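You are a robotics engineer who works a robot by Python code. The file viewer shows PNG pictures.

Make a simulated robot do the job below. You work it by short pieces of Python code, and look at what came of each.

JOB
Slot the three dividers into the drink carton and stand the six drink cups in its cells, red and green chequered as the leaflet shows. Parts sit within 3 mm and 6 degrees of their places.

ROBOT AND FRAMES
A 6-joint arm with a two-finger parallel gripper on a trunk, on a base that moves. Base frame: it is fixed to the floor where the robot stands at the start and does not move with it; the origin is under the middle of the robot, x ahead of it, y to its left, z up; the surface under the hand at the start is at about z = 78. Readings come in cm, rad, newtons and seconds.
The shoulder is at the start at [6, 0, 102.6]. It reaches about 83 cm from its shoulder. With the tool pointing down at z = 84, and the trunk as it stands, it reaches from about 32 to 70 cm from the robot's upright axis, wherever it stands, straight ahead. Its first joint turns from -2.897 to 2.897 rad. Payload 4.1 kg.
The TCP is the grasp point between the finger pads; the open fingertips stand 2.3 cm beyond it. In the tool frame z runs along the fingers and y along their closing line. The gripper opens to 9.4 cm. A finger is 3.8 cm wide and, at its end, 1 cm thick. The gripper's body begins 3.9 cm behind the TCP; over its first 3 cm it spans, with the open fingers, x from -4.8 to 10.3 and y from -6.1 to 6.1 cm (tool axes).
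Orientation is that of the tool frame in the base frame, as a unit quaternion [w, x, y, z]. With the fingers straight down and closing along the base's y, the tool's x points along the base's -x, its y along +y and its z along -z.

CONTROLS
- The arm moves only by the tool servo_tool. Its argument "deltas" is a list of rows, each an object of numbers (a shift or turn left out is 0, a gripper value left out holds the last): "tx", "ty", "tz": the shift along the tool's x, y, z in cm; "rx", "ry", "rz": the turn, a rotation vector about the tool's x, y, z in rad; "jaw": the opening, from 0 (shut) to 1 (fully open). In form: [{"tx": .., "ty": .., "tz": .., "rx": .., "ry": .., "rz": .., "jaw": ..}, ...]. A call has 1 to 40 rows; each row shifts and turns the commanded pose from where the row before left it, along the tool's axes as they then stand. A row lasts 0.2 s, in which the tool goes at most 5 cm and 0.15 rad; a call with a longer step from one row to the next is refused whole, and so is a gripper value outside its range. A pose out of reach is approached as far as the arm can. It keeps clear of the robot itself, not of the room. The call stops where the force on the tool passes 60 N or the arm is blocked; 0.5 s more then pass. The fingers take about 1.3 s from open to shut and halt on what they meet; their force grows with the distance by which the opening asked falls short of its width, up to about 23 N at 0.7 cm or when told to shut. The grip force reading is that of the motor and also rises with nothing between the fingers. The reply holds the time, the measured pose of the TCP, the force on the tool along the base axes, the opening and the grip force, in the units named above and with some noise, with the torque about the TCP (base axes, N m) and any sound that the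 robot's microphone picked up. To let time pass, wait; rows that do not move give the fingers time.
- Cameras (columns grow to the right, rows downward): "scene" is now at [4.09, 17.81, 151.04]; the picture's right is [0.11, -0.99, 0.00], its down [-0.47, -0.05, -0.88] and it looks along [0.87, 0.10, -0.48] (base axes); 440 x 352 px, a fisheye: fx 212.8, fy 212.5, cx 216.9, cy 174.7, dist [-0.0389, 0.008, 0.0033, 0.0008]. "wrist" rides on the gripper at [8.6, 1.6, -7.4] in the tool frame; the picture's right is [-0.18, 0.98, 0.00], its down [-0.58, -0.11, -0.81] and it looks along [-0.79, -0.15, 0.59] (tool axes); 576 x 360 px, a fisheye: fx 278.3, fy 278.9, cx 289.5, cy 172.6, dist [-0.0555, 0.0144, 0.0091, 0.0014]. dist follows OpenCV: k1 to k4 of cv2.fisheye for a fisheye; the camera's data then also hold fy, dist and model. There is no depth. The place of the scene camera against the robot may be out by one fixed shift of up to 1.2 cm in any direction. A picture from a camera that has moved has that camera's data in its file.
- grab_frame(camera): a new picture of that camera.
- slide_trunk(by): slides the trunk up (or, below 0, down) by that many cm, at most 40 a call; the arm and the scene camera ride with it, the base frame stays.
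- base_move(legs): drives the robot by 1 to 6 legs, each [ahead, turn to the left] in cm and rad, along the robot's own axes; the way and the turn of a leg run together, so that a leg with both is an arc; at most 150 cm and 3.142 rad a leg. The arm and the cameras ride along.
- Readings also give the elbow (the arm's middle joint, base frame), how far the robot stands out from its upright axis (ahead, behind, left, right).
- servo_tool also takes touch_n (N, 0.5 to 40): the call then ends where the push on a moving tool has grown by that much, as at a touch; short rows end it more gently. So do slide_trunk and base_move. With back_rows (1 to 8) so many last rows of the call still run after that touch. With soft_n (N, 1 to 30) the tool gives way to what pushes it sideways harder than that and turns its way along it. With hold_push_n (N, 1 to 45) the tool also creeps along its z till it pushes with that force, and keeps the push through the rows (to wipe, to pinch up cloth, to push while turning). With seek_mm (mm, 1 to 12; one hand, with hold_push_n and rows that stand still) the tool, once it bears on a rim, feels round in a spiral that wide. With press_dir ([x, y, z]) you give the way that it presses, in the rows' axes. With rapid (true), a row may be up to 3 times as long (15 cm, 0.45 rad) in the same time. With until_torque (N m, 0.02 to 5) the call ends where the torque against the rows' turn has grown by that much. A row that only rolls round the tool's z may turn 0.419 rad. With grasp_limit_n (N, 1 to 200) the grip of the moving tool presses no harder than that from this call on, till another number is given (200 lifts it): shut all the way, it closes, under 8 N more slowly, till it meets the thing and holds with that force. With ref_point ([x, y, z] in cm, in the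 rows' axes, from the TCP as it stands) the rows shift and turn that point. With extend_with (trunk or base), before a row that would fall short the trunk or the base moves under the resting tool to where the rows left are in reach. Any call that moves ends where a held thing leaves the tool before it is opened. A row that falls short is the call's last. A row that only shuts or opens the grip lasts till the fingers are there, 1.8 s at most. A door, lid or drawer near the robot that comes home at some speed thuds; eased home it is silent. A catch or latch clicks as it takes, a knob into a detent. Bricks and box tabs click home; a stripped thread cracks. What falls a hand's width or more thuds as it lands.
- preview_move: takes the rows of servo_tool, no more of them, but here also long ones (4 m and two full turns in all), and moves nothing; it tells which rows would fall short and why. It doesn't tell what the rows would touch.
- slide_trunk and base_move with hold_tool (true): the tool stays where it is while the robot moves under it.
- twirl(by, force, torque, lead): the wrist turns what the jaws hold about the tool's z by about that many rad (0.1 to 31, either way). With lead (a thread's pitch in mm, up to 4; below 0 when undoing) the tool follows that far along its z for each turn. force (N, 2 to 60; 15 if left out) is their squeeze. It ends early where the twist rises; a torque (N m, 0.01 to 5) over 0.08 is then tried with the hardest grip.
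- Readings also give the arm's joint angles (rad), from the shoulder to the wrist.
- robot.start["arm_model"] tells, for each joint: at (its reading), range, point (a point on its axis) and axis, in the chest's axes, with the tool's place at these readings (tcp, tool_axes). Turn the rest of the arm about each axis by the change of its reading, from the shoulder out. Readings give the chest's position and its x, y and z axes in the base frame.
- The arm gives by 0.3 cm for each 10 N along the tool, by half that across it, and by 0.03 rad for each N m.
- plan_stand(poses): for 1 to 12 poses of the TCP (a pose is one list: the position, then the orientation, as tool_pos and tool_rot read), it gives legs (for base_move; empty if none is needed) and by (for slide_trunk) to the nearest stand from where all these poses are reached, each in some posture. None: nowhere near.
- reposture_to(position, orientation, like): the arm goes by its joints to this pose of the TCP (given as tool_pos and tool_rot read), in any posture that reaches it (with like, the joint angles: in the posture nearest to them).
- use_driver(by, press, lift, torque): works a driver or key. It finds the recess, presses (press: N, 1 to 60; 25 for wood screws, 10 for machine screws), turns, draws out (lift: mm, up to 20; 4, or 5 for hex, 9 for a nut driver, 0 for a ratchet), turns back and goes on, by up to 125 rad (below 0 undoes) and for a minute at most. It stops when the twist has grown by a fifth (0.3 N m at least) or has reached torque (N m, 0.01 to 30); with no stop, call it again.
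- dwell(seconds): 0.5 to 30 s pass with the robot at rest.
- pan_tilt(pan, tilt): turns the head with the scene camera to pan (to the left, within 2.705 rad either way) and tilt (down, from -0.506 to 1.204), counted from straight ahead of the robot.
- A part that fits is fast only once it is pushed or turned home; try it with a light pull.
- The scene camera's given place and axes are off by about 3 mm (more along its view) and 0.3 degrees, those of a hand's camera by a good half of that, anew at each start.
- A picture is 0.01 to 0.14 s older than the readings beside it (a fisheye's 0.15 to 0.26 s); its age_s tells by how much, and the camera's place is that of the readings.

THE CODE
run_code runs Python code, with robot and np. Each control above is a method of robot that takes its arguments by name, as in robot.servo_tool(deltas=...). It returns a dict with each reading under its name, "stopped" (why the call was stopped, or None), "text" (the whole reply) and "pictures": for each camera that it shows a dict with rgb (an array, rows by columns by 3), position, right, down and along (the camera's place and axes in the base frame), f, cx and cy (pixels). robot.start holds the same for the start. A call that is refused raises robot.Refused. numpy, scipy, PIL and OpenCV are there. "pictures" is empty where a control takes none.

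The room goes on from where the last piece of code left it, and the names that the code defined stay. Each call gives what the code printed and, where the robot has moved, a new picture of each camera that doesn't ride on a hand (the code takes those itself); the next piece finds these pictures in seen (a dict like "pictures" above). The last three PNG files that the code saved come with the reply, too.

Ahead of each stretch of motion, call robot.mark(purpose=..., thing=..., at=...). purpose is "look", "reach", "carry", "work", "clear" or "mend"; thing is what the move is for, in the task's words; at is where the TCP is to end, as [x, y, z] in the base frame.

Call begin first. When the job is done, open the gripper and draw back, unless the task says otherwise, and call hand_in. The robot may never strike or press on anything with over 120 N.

Request:
begin()

```text
The code runs in /workdir/runs/start0.
time_s: 0.0
tool_pos: [41.01, -12.55, 112.01]
tool_rot: [-0.001, 0.0, 1.0, 0.0]
force: [-0.4, -0.1, 0.2]
wrist_torque: [0.0, 0.02, -0.02]
finger_gap: 9.39
finger_force: 0.1
joint angles: [0.346, -0.002, 0.0, 1.798, 0.0, 1.346, -0.346]
elbow: [9.28, -1.28, 133.6]
trunk travel left (down, up): [-45.6, 13.4]
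robot x, y, heading: [0.2, 0.12, 0.003]
stands out: [45.8, 25.5, 28.7, 26.8]
chest position: [-0.14, -0.01, 102.61]
chest axes: [[1.0, 0.0, 0.0], [0.0, 1.0, 0.0], [0.0, 0.0, 1.0]]
head pan, tilt: [0.115, 0.496]
at 0 s; pictures: scene
```

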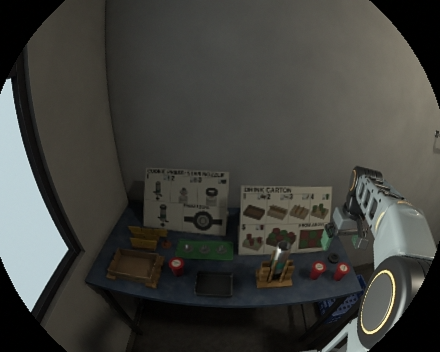

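```python
from PIL import Image
import cv2
print(robot.start.keys())
for k,v in robot.start.items():
    if k!='pictures': print(k, v)
s=robot.grab_frame(camera='scene')
print(s.keys())
p=s['pictures']['scene']
print({k:v for k,v in p.items() if k!='rgb'})
im=Image.fromarray(p['rgb']).crop((70,150,390,320)).resize((1600,850),Image.LANCZOS); im.save('a.png')
w=robot.grab_frame(camera='wrist')['pictures']['wrist']
print({k:v for k,v in w.items() if k!='rgb'})
Image.fromarray(w['rgb']).resize((1152,720),Image.LANCZOS).save('b.png')
```

```text
dict_keys(['stopped', 'text', 'time_s', 'tool_pos', 'tool_rot', 'force', 'wrist_torque', 'finger_gap', 'finger_force', 'joint angles', 'elbow', 'trunk travel left (down, up)', 'robot x, y, heading', 'stands out', 'chest position', 'chest axes', 'head pan, tilt', 'pictures', 'arm_model'])
stopped None
text time_s: 0.0
tool_pos: [41.01, -12.55, 112.01]
tool_rot: [-0.001, 0.0, 1.0, 0.0]
force: [-0.4, -0.1, 0.2]
wrist_torque: [0.0, 0.02, -0.02]
finger_gap: 9.39
finger_force: 0.1
joint angles: [0.346, -0.002, 0.0, 1.798, 0.0, 1.346, -0.346]
elbow: [9.28, -1.28, 133.6]
trunk travel left (down, up): [-45.6, 13.4]
robot x, y, heading: [0.2, 0.12, 0.003]
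stands out: [45.8, 25.5, 28.7, 26.8]
chest position: [-0.14, -0.01, 102.61]
chest axes: [[1.0, 0.0, 0.0], [0.0, 1.0, 0.0], [0.0, 0.0, 1.0]]
head pan, tilt: [0.115, 0.496]
time_s 0.0
tool_pos [41.01, -12.55, 112.01]
tool_rot [-0.001, 0.0, 1.0, 0.0]
force [-0.4, -0.1, 0.2]
wrist_torque [0.0, 0.02, -0.02]
finger_gap 9.39
finger_force 0.1
joint angles [0.346, -0.002, 0.0, 1.798, 0.0, 1.346, -0.346]
elbow [9.28, -1.28, 133.6]
trunk travel left (down, up) [-45.6, 13.4]
robot x, y, heading [0.2, 0.12, 0.003]
stands out [45.8, 25.5, 28.7, 26.8]
chest position [-0.14, -0.01, 102.61]
chest axes [[1.0, 0.0, 0.0], [0.0, 1.0, 0.0], [0.0, 0.0, 1.0]]
head pan, tilt [0.115, 0.496]
arm_model {'at': [0.34488, -0.00192, 0.0, 1.79821, 0.0, 1.34547, -0.34488], 'range': [[-2.86234, 2.86234], [-1.46608, 2.05949], [0.0, 0.0], [0.03491, 2.56563], [-2.86234, 2.86234], [-2.00713, 2.00713], [-3.00197, 3.00197]], 'point': [[6.0, 0.0, -16.08], [6.0, 0.0, 0.01], [5.98, 0.0, 9.37], [9.35, -1.21, 31.23], [20.0, -5.03, 32.35], [41.01, -12.58, 27.23], [41.01, -12.58, 20.23]], 'axis': [[0.0, 0.0, -1.0], [0.3381, 0.9411, 0.0], [0.0, 0.0, 0.0], [0.3381, 0.9411, 0.0], [0.9173, -0.3296, -0.2235], [0.3381, 0.9411, 0.0], [0.0, -0.0001, -1.0]], 'slides': [False, False, False, False, False, False, False], 'tcp': [41.01, -12.58, 9.53], 'tool_axes': [[-1.0, 0.0, 0.0], [0.0, 1.0, -0.0001], [0.0, -0.0001, -1.0]]}
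dict_keys(['stopped', 'text', 'taken', 'pictures'])
{'position': array([  4.09,  17.81, 151.04]), 'right': array([ 0.1144, -0.9934,  0.    ]), 'down': array([-0.4732, -0.0545, -0.8792]), 'along': array([ 0.8735,  0.1006, -0.4764]), 'f': 212.8, 'cx': 216.9, 'cy': 174.7, 'fy': 212.5, 'dist': array([-0.0389,  0.008 ,  0.0033,  0.0008]), 'model': 'fisheye', 'age_s': 0.231}
{'position': array([ 32.46, -11.02, 119.55]), 'right': array([1.841e-01, 9.829e-01, 6.000e-04]), 'down': array([ 0.5801, -0.1091,  0.8072]), 'along': array([ 0.7935, -0.1482, -0.5903]), 'f': 278.3, 'cx': 289.5, 'cy': 172.6, 'fy': 278.9, 'dist': array([-0.0555,  0.0144,  0.0091,  0.0014]), 'model': 'fisheye', 'age_s': 0.217}
at 0 s; pictures: a.png, b.png
```

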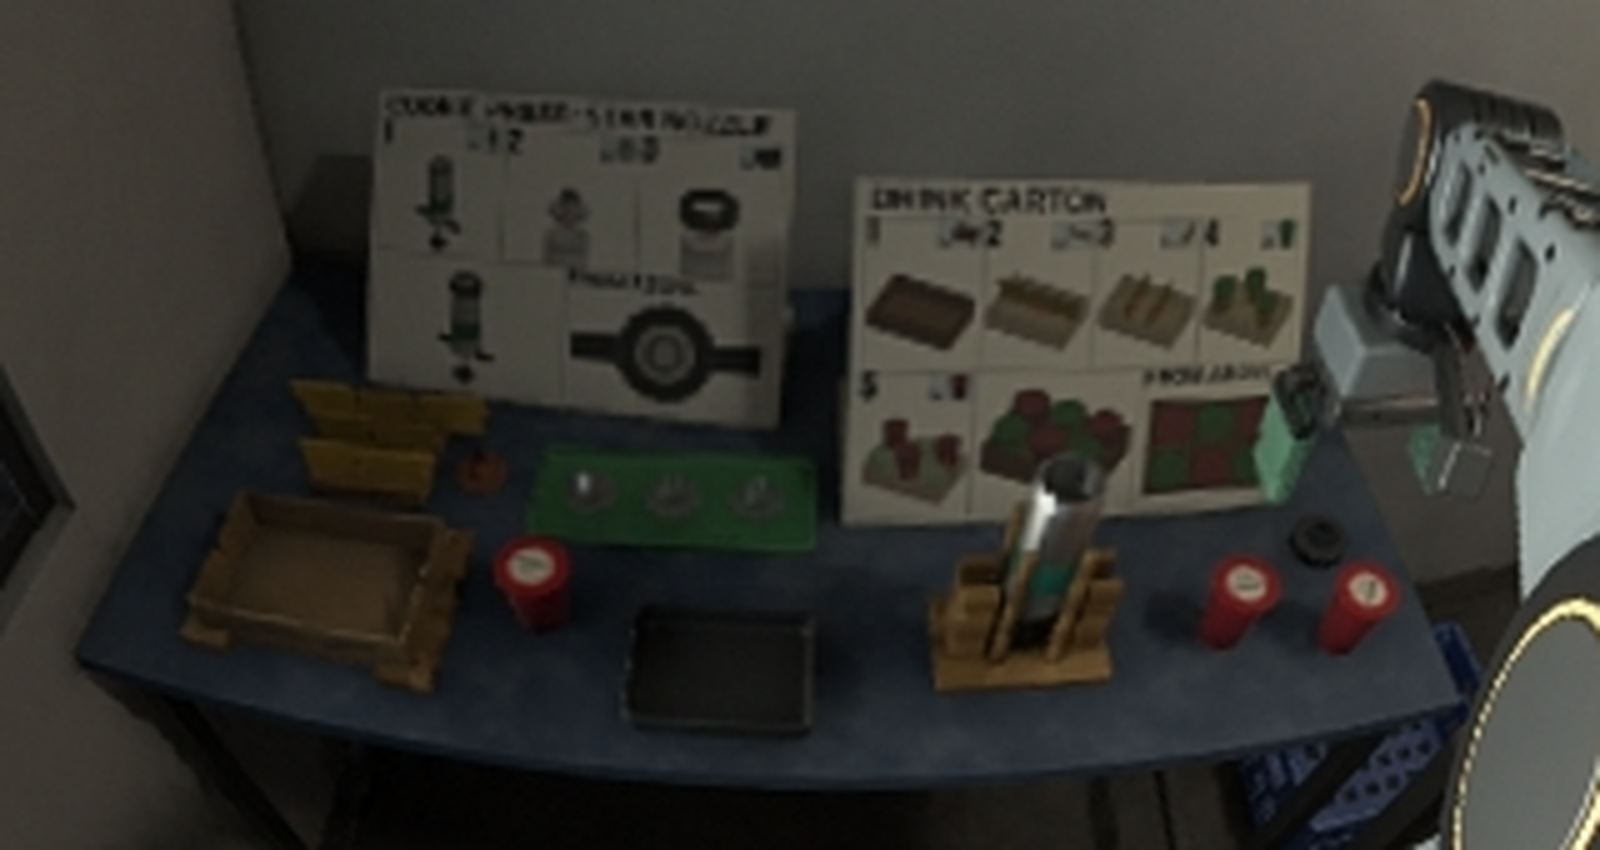

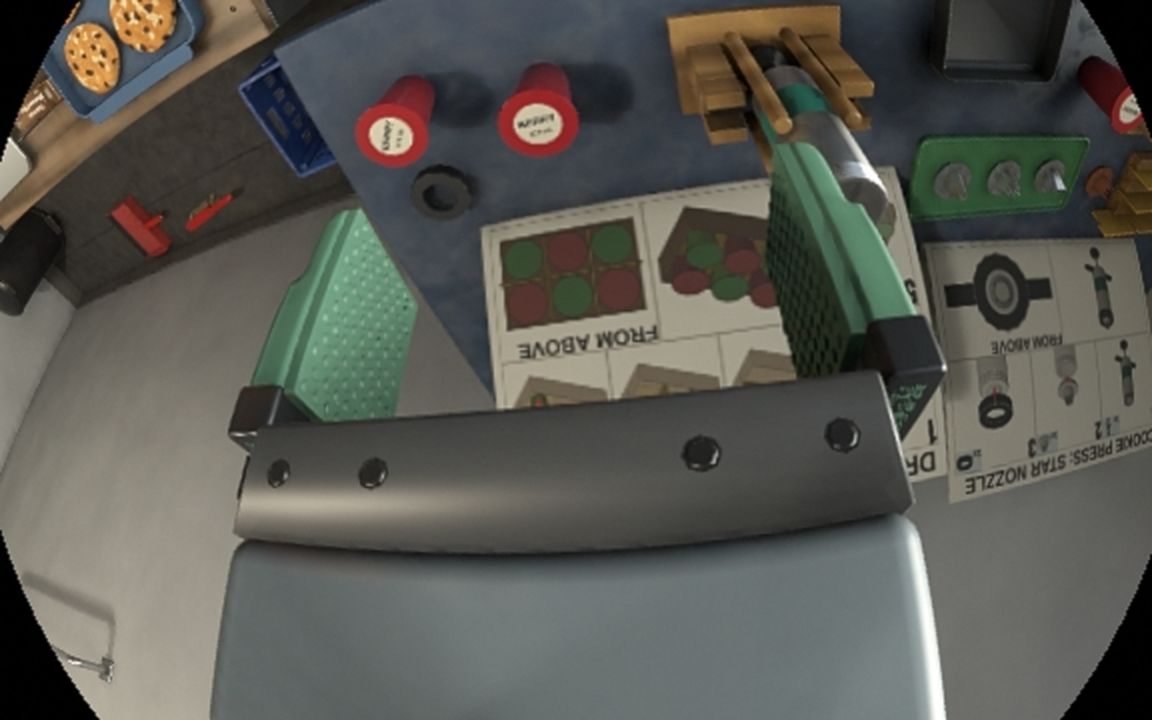

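```python
from scipy.spatial.transform import Rotation as Rot
np.set_printoptions(precision=3,suppress=True,linewidth=150)
def ray(p,u,v):
    x=(u-p['cx'])/p['f']; y=(v-p['cy'])/p['fy']
    td=np.hypot(x,y); k=p['dist']; t=td
    for i in range(20):
        f=t*(1+k[0]*t**2+k[1]*t**4+k[2]*t**6+k[3]*t**8)-td
        df=1+3*k[0]*t**2+5*k[1]*t**4+7*k[2]*t**6+9*k[3]*t**8
        t-=f/df
    s=np.sin(t)/max(td,1e-9)
    return x*s*np.array(p['right'])+y*s*np.array(p['down'])+np.cos(t)*np.array(p['along'])
def onz(p,u,v,z):
    d=ray(p,u,v); o=np.array(p['position']); return o+d*(z-o[2])/d[2]
def proj(p,P):
    P=np.asarray(P,float); d=P-np.array(p['position'])
    x=d@np.array(p['right']); y=d@np.array(p['down']); z=d@np.array(p['along'])
    r=np.hypot(x,y); t=np.arctan2(r,z); k=p['dist']
    td=t*(1+k[0]*t**2+k[1]*t**4+k[2]*t**6+k[3]*t**8)
    s=td/np.maximum(r,1e-9)
    return np.stack([p['cx']+p['f']*x*s,p['cy']+p['fy']*y*s],-1)
def grab(cam,n=1):
    ps=[robot.grab_frame(camera=cam)['pictures'][cam] for i in range(n)]
    p=dict(ps[-1]); p['rgb']=np.mean([q['rgb'].astype(float) for q in ps],0)
    for k in ('position','right','down','along'): p[k]=np.mean([q[k] for q in ps],0)
    return p
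def show(p,name,box=None,sc=3,gain=1.0,gamma=1.0,grid=0,pts=None,lines=None):
    a=np.clip((np.clip(p['rgb']*gain/255.,0,1))**gamma*255,0,255).astype(np.uint8)
    if box is None: box=(0,0,a.shape[1],a.shape[0])
    a=a[box[1]:box[3],box[0]:box[2]]
    a=cv2.resize(a,None,fx=sc,fy=sc,interpolation=cv2.INTER_CUBIC)
    T=lambda u,v:(int(round((u-box[0]+.5)*sc-.5)),int(round((v-box[1]+.5)*sc-.5)))
    if grid:
        for u in range((box[0]//grid+1)*grid,box[2],grid):
            x,_=T(u,0); cv2.line(a,(x,0),(x,8),(255,255,0),1); cv2.putText(a,str(u),(x-12,22),0,0.4,(255,255,0),1)
        for v in range((box[1]//grid+1)*grid,box[3],grid):
            _,y=T(0,v); cv2.line(a,(0,y),(8,y),(255,255,0),1); cv2.putText(a,str(v),(10,y+4),0,0.4,(255,255,0),1)
    if pts is not None:
        for P in pts:
            cv2.drawMarker(a,T(*proj(p,P)),(0,255,255),cv2.MARKER_CROSS,9,1)
    if lines is not None:
        for A,B in lines:
            q=proj(p,np.linspace(A,B,12))
            for i in range(11): cv2.line(a,T(*q[i]),T(*q[i+1]),(0,255,255),1,cv2.LINE_AA)
    Image.fromarray(a).save(name)
S0=grab('scene',8); W0=grab('wrist',8)
show(S0,'a.png',(95,210,215,310),sc=12,gain=2.0,gamma=0.85,grid=10)
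for n,(u,v,z) in dict(carton=(135,266,78),red1=(177,273,78),red2=(314,277,78),red3=(338,278,78),div=(144,248,78),fl=(86,281,78),fr=(362,290,78),bl=(128,203,78)).items(): print(n,onz(S0,u,v,z))
robot.mark(purpose='look',thing='green drink cups',at=[41,-12.5,112])
r=robot.pan_tilt(pan=-1.5,tilt=0.5)
print(r['text'])
S1=grab('scene',6); show(S1,'b.png',sc=3,gain=1.5,grid=20)
```

```text
carton [51.502 58.925 78.   ]
red1 [52.072 39.785 78.   ]
red2 [ 53.137 -17.504  78.   ]
red3 [ 51.432 -29.021  78.   ]
div [62.84  58.751 78.   ]
fl [36.285 78.085 78.   ]
fr [ 43.185 -39.47   78.   ]
bl [95.472 83.292 78.   ]
time_s: 2.1
tool_pos: [41.01, -12.56, 112.01]
tool_rot: [-0.001, 0.0, 1.0, 0.0]
force: [-1.0, -0.4, -0.5]
wrist_torque: [0.03, 0.01, 0.0]
finger_gap: 9.39
finger_force: 0.1
joint angles: [0.346, -0.002, 0.0, 1.798, 0.0, 1.346, -0.346]
elbow: [9.28, -1.28, 133.6]
trunk travel left (down, up): [-45.6, 13.4]
robot x, y, heading: [0.2, 0.12, 0.003]
stands out: [45.8, 25.5, 26.8, 26.8]
chest position: [-0.14, -0.01, 102.61]
chest axes: [[1.0, 0.0, 0.0], [0.0, 1.0, 0.0], [0.0, 0.0, 1.0]]
head pan, tilt: [-1.499, 0.499]
at 2 s; pictures: scene, a.png, b.png
```

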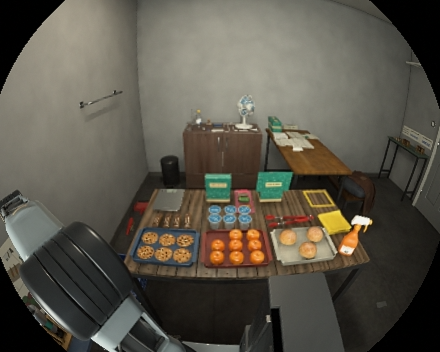

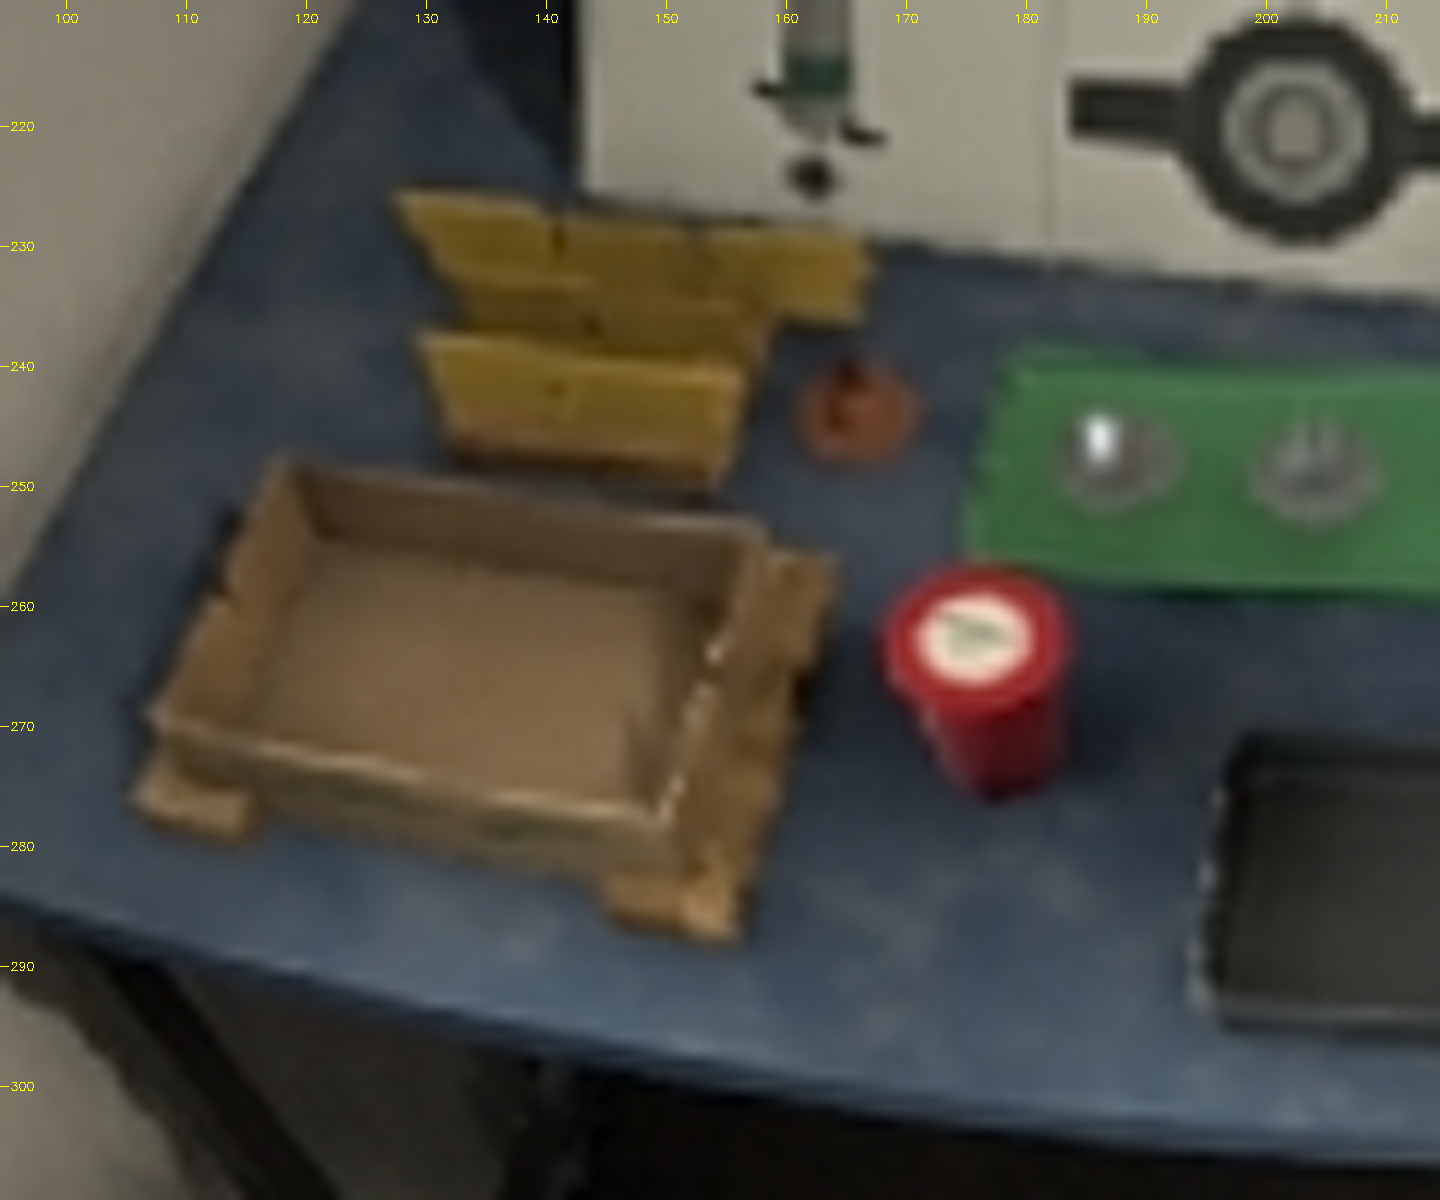

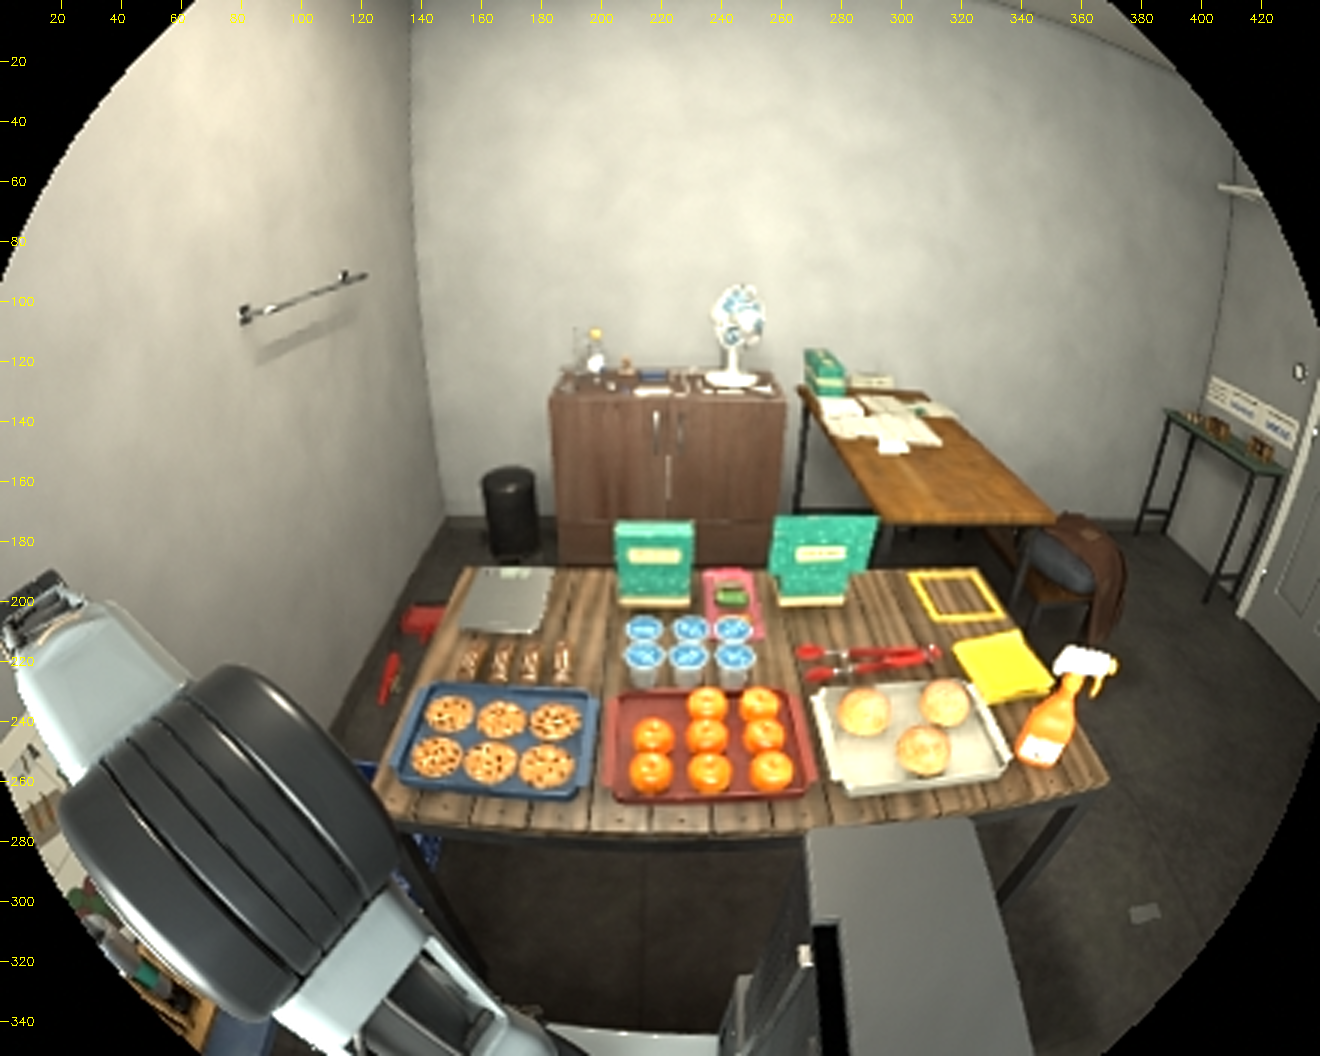

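```python
robot.mark(purpose='look',thing='green drink cups',at=[41,-12.5,112])
r=robot.pan_tilt(pan=2.65,tilt=0.45)
S2=grab('scene',6); show(S2,'b.png',sc=3,gain=1.5,grid=20)
show(S1,'a.png',(350,100,440,220),sc=10,gain=1.5,grid=10)
```

```text
at 6 s; pictures: scene, b.png, a.png
```

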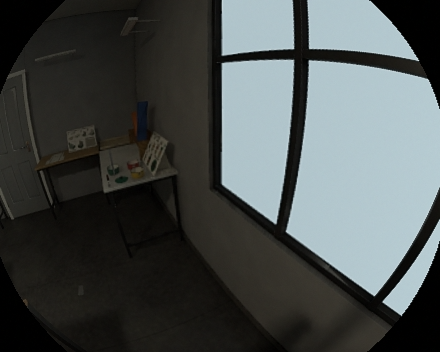

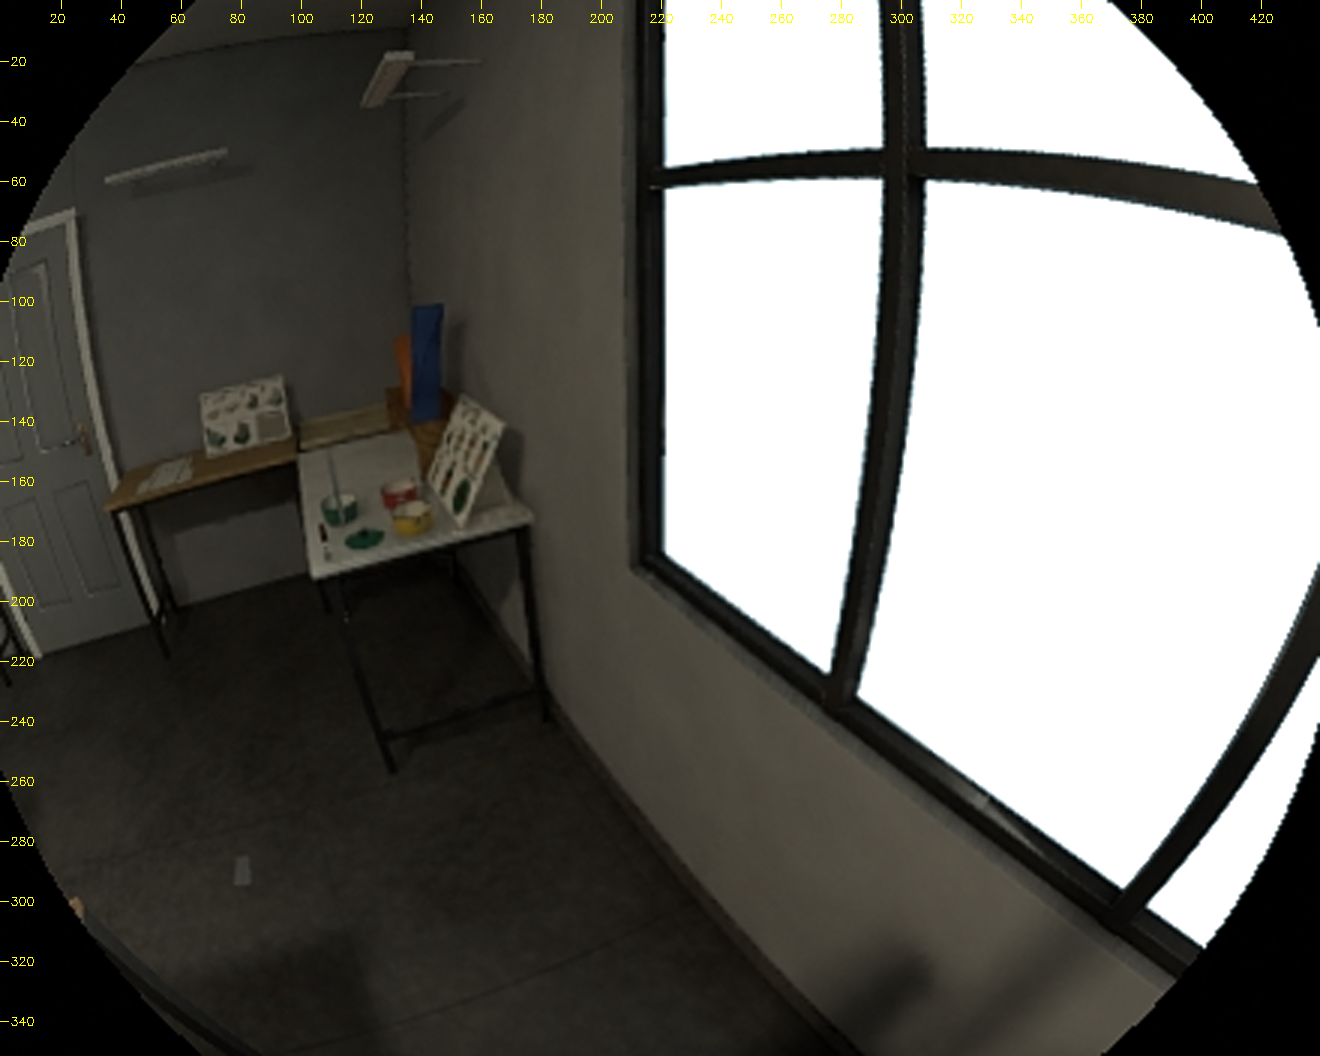

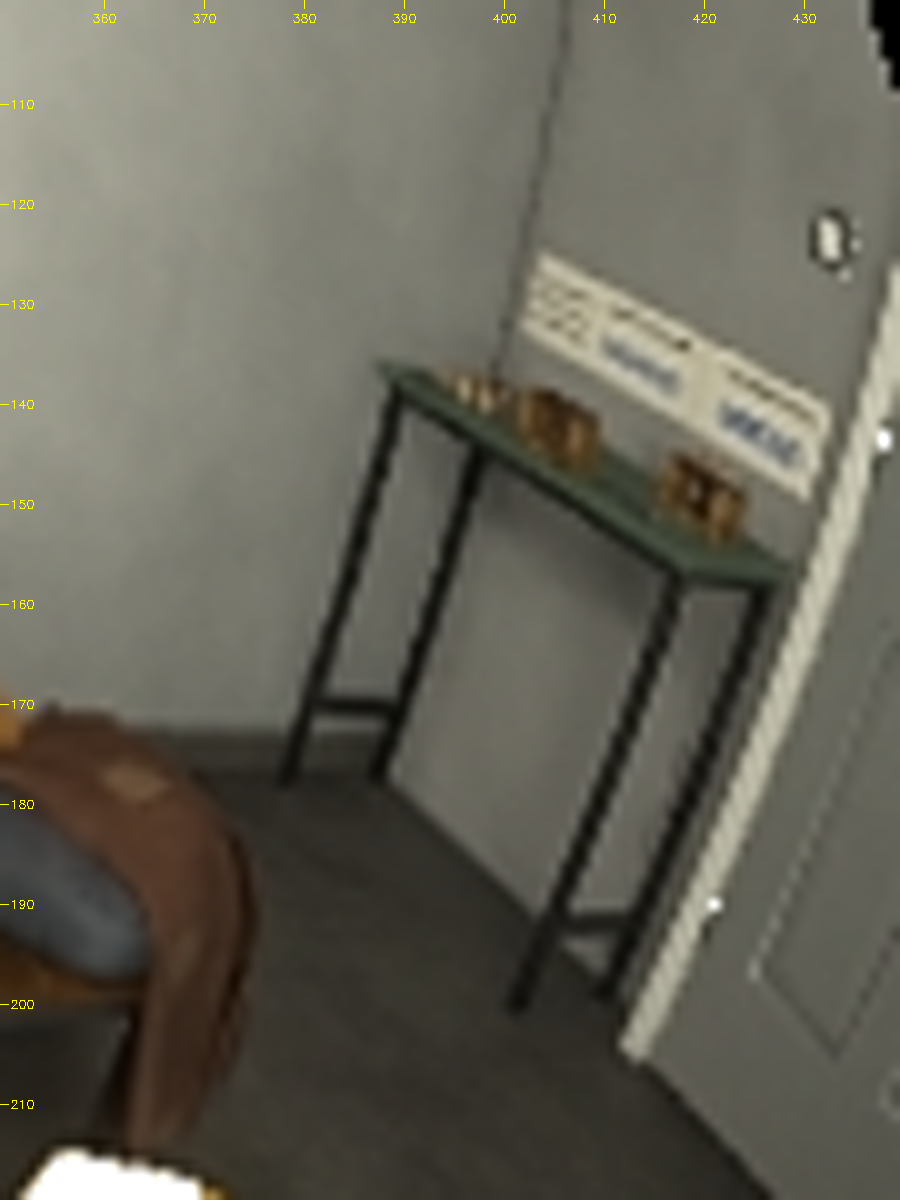

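```python
show(S1,'a.png',(175,85,335,165),sc=10,gain=1.2,grid=10)
show(S2,'b.png',(30,95,190,200),sc=9,gain=2,grid=10)
show(S0,'c.png',(215,170,385,345),sc=8,gain=2,grid=10)
```

```text
at 6 s; pictures: a.png, b.png, c.png
```

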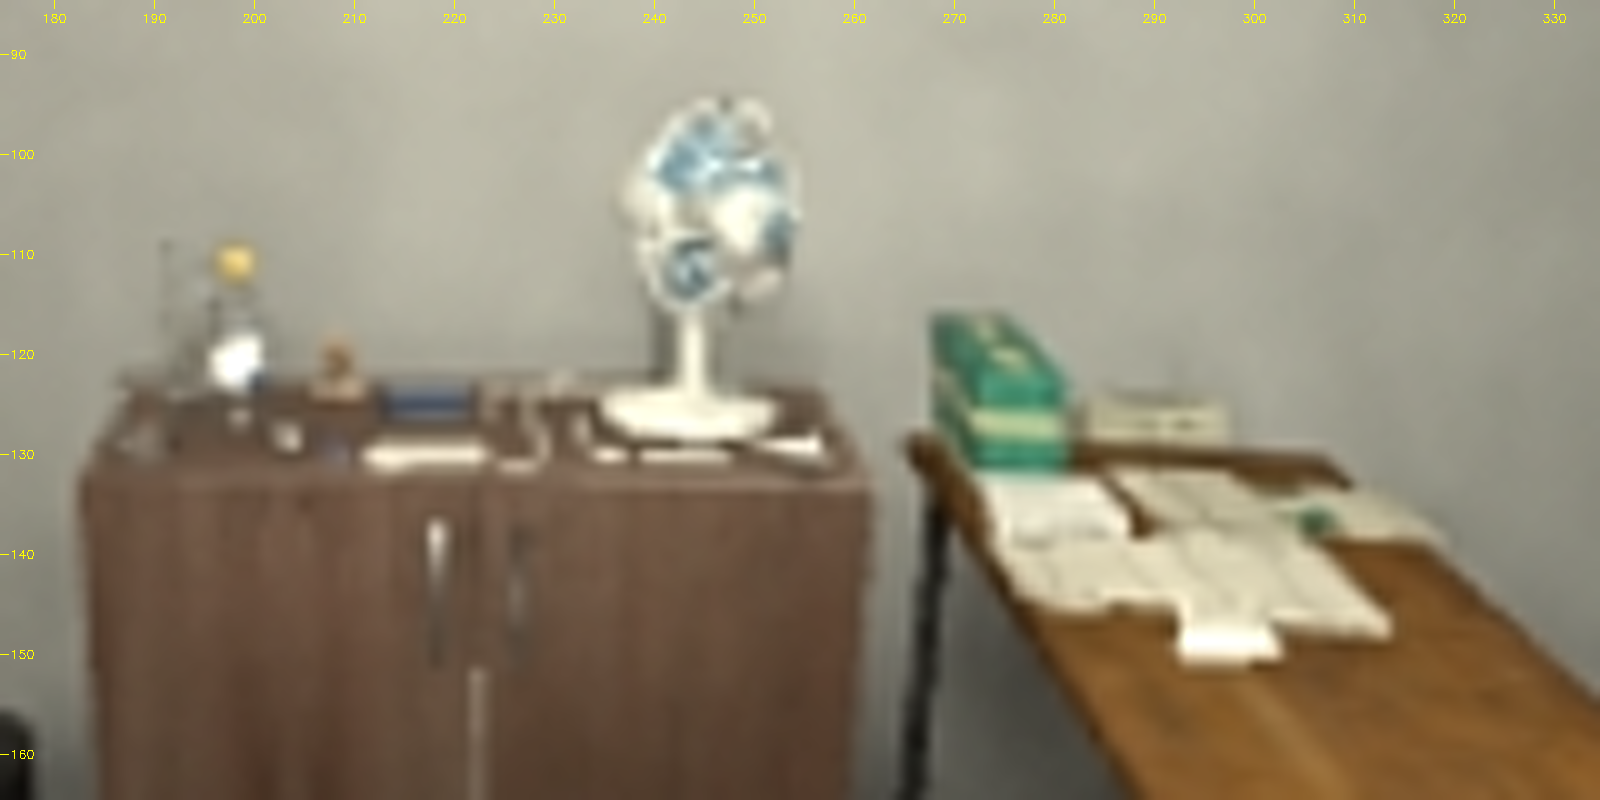

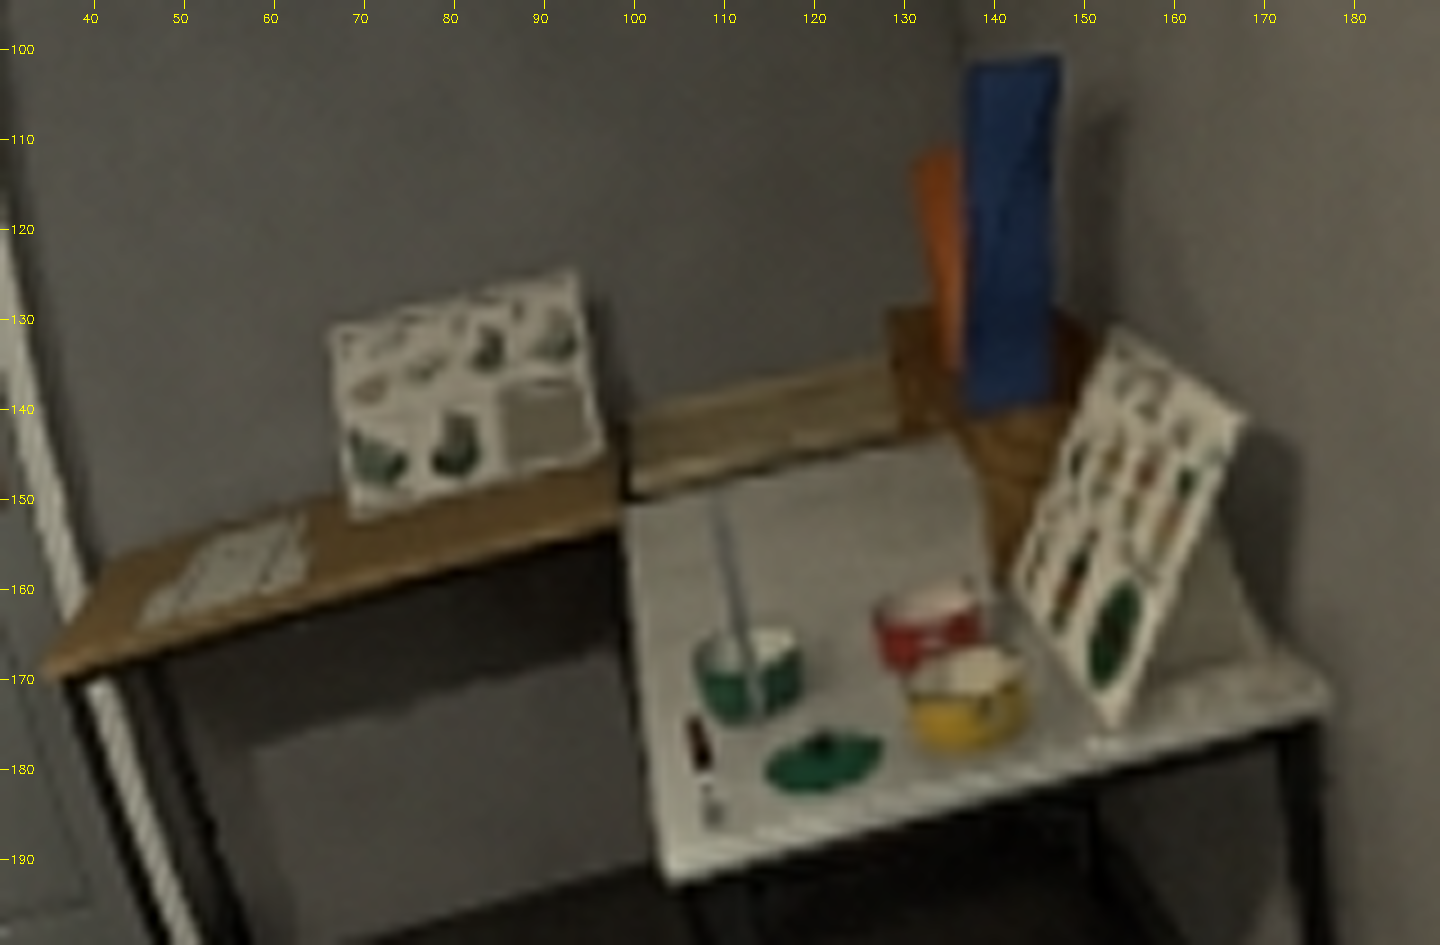

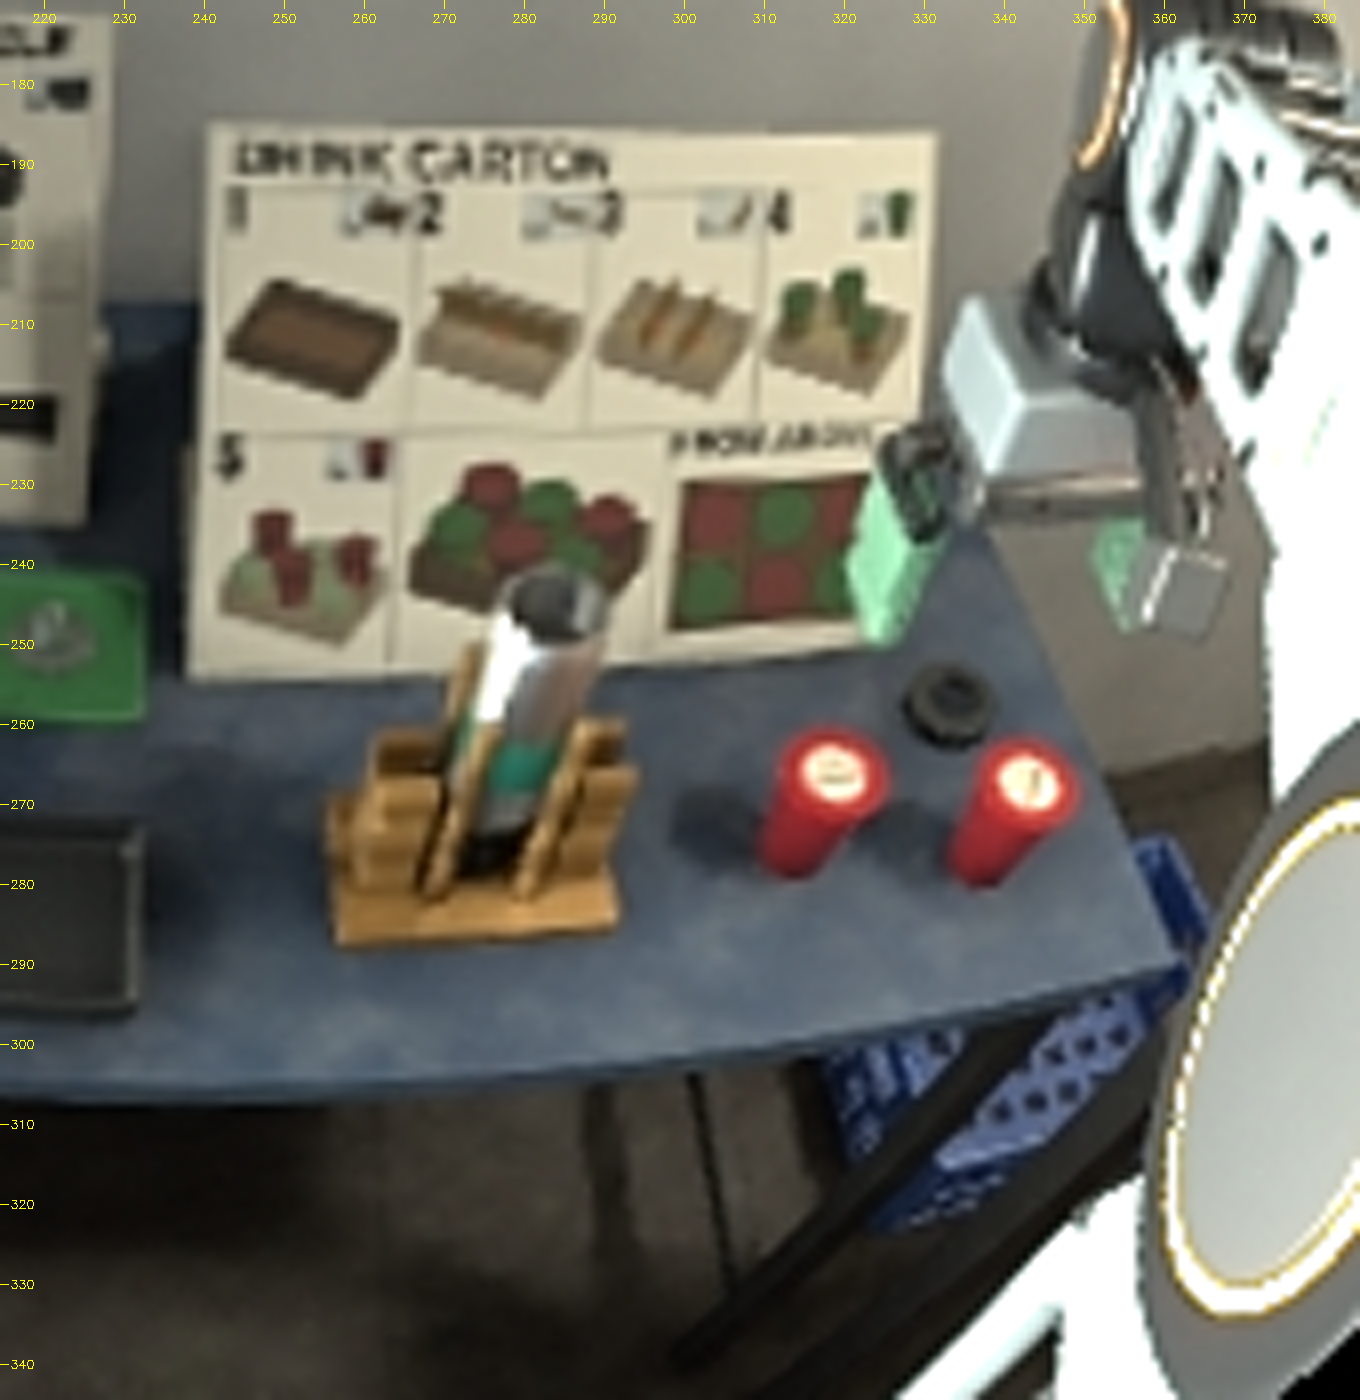

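```python
for n,(u,v,z) in dict(L1bl=(143,225.5,78),L1br=(225.3,235.3,78),L2bl=(238,254.5,78),L2br=(324,250,78),back=(233,207,78),L1tl=(146,167.5,78),L1tr=(229,172,78),L2tl=(240.5,185,78),L2tr=(331.5,186,78)).items(): print(n,onz(S0,u,v,z), ray(S0,u,v))
robot.mark(purpose='look',thing='drink carton and dividers',at=[41,-12.5,112])
r=robot.pan_tilt(pan=0.55,tilt=0.85)
S3=grab('scene',8); show(S3,'a.png',sc=3,gain=1.5,grid=20)
show(W0,'b.png',sc=2.5,gain=1.5,grid=20)
```

```text
L1bl [77.958 65.32  78.   ] [ 0.647  0.416 -0.639]
L1br [77.5  22.19 78.  ] [ 0.708  0.042 -0.705]
L2bl [65.699 15.553 78.   ] [ 0.645 -0.024 -0.764]
L2br [ 68.775 -26.22   78.   ] [ 0.604 -0.411 -0.682]
back [100.786  19.751  78.   ] [ 0.798  0.016 -0.603]
L1tl [143.584  91.303  78.   ] [ 0.803  0.423 -0.42 ]
L1tr [143.2    24.834  78.   ] [ 0.885  0.045 -0.464]
L2tl [125.511  16.005  78.   ] [ 0.857 -0.013 -0.515]
L2tr [130.354 -51.887  78.   ] [ 0.781 -0.431 -0.452]
at 8 s; pictures: scene, a.png, b.png
```

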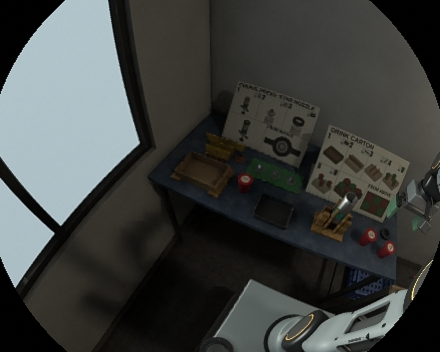

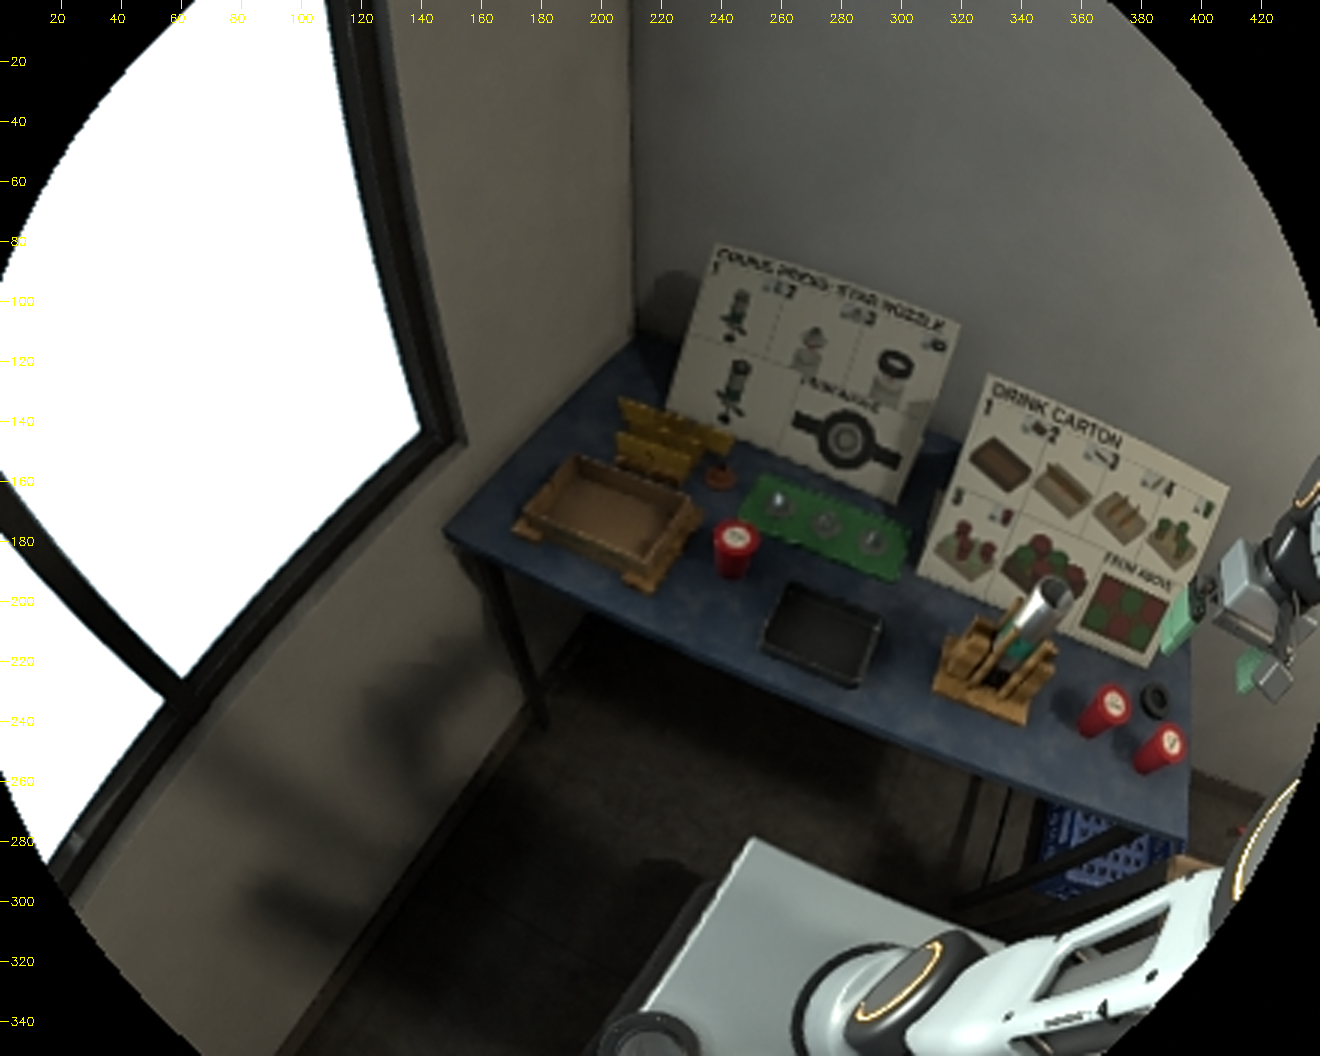

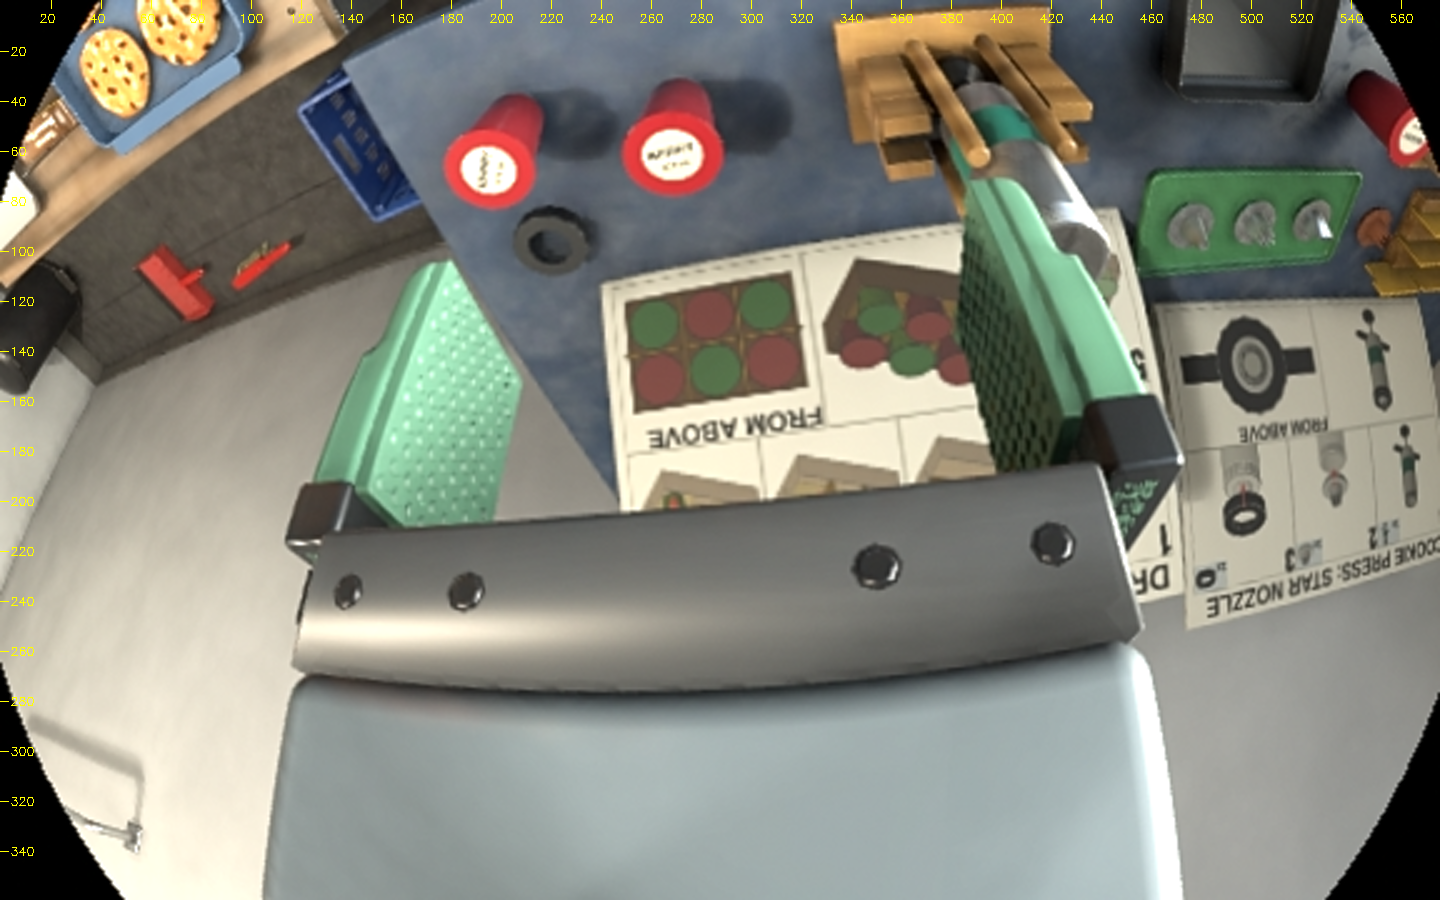

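```python
def ortho(p,x0,x1,y0,y1,z,res,gain=1.0):
    xs=np.arange(x1,x0,-res); ys=np.arange(y1,y0,-res)
    X,Y=np.meshgrid(xs,ys,indexing='ij'); P=np.stack([X,Y,np.full_like(X,z,dtype=float)],-1).astype(float)
    q=proj(p,P).astype(np.float32)
    a=cv2.remap(p['rgb'].astype(np.float32),q[...,0],q[...,1],cv2.INTER_CUBIC)
    d=P-p['position']; ang=np.arccos((d@p['along'])/np.linalg.norm(d,axis=-1))
    a[ang>1.25]=0
    return np.clip(a*gain,0,255),ang
acc=None
for p,g in ((S0,2),(S1,1.2),(S2,2.2),(S3,2)):
    a,ang=ortho(p,-300,130,-300,110,78,0.35,g)
    ang[a.sum(-1)<3]=9
    if acc is None: acc=a;best=ang
    else:
        m=ang<best; acc[m]=a[m]; best=np.minimum(best,ang)
Image.fromarray(acc.astype(np.uint8)).save('a.png')
print(onz(S2,25,300,78),onz(S1,368,258,78),onz(S1,124,270,78),onz(S1,155,189,78),onz(S1,325,189,78))
```

```text
code6:7: RuntimeWarning: invalid value encountered in arccos
  d=P-p['position']; ang=np.arccos((d@p['along'])/np.linalg.norm(d,axis=-1))
[-75.462 -44.472  78.   ] [-75.706 -47.276  78.   ] [ 37.966 -39.045  78.   ] [  43.626 -104.725   78.   ] [ -72.734 -111.842   78.   ]
at 8 s; pictures: a.png
```

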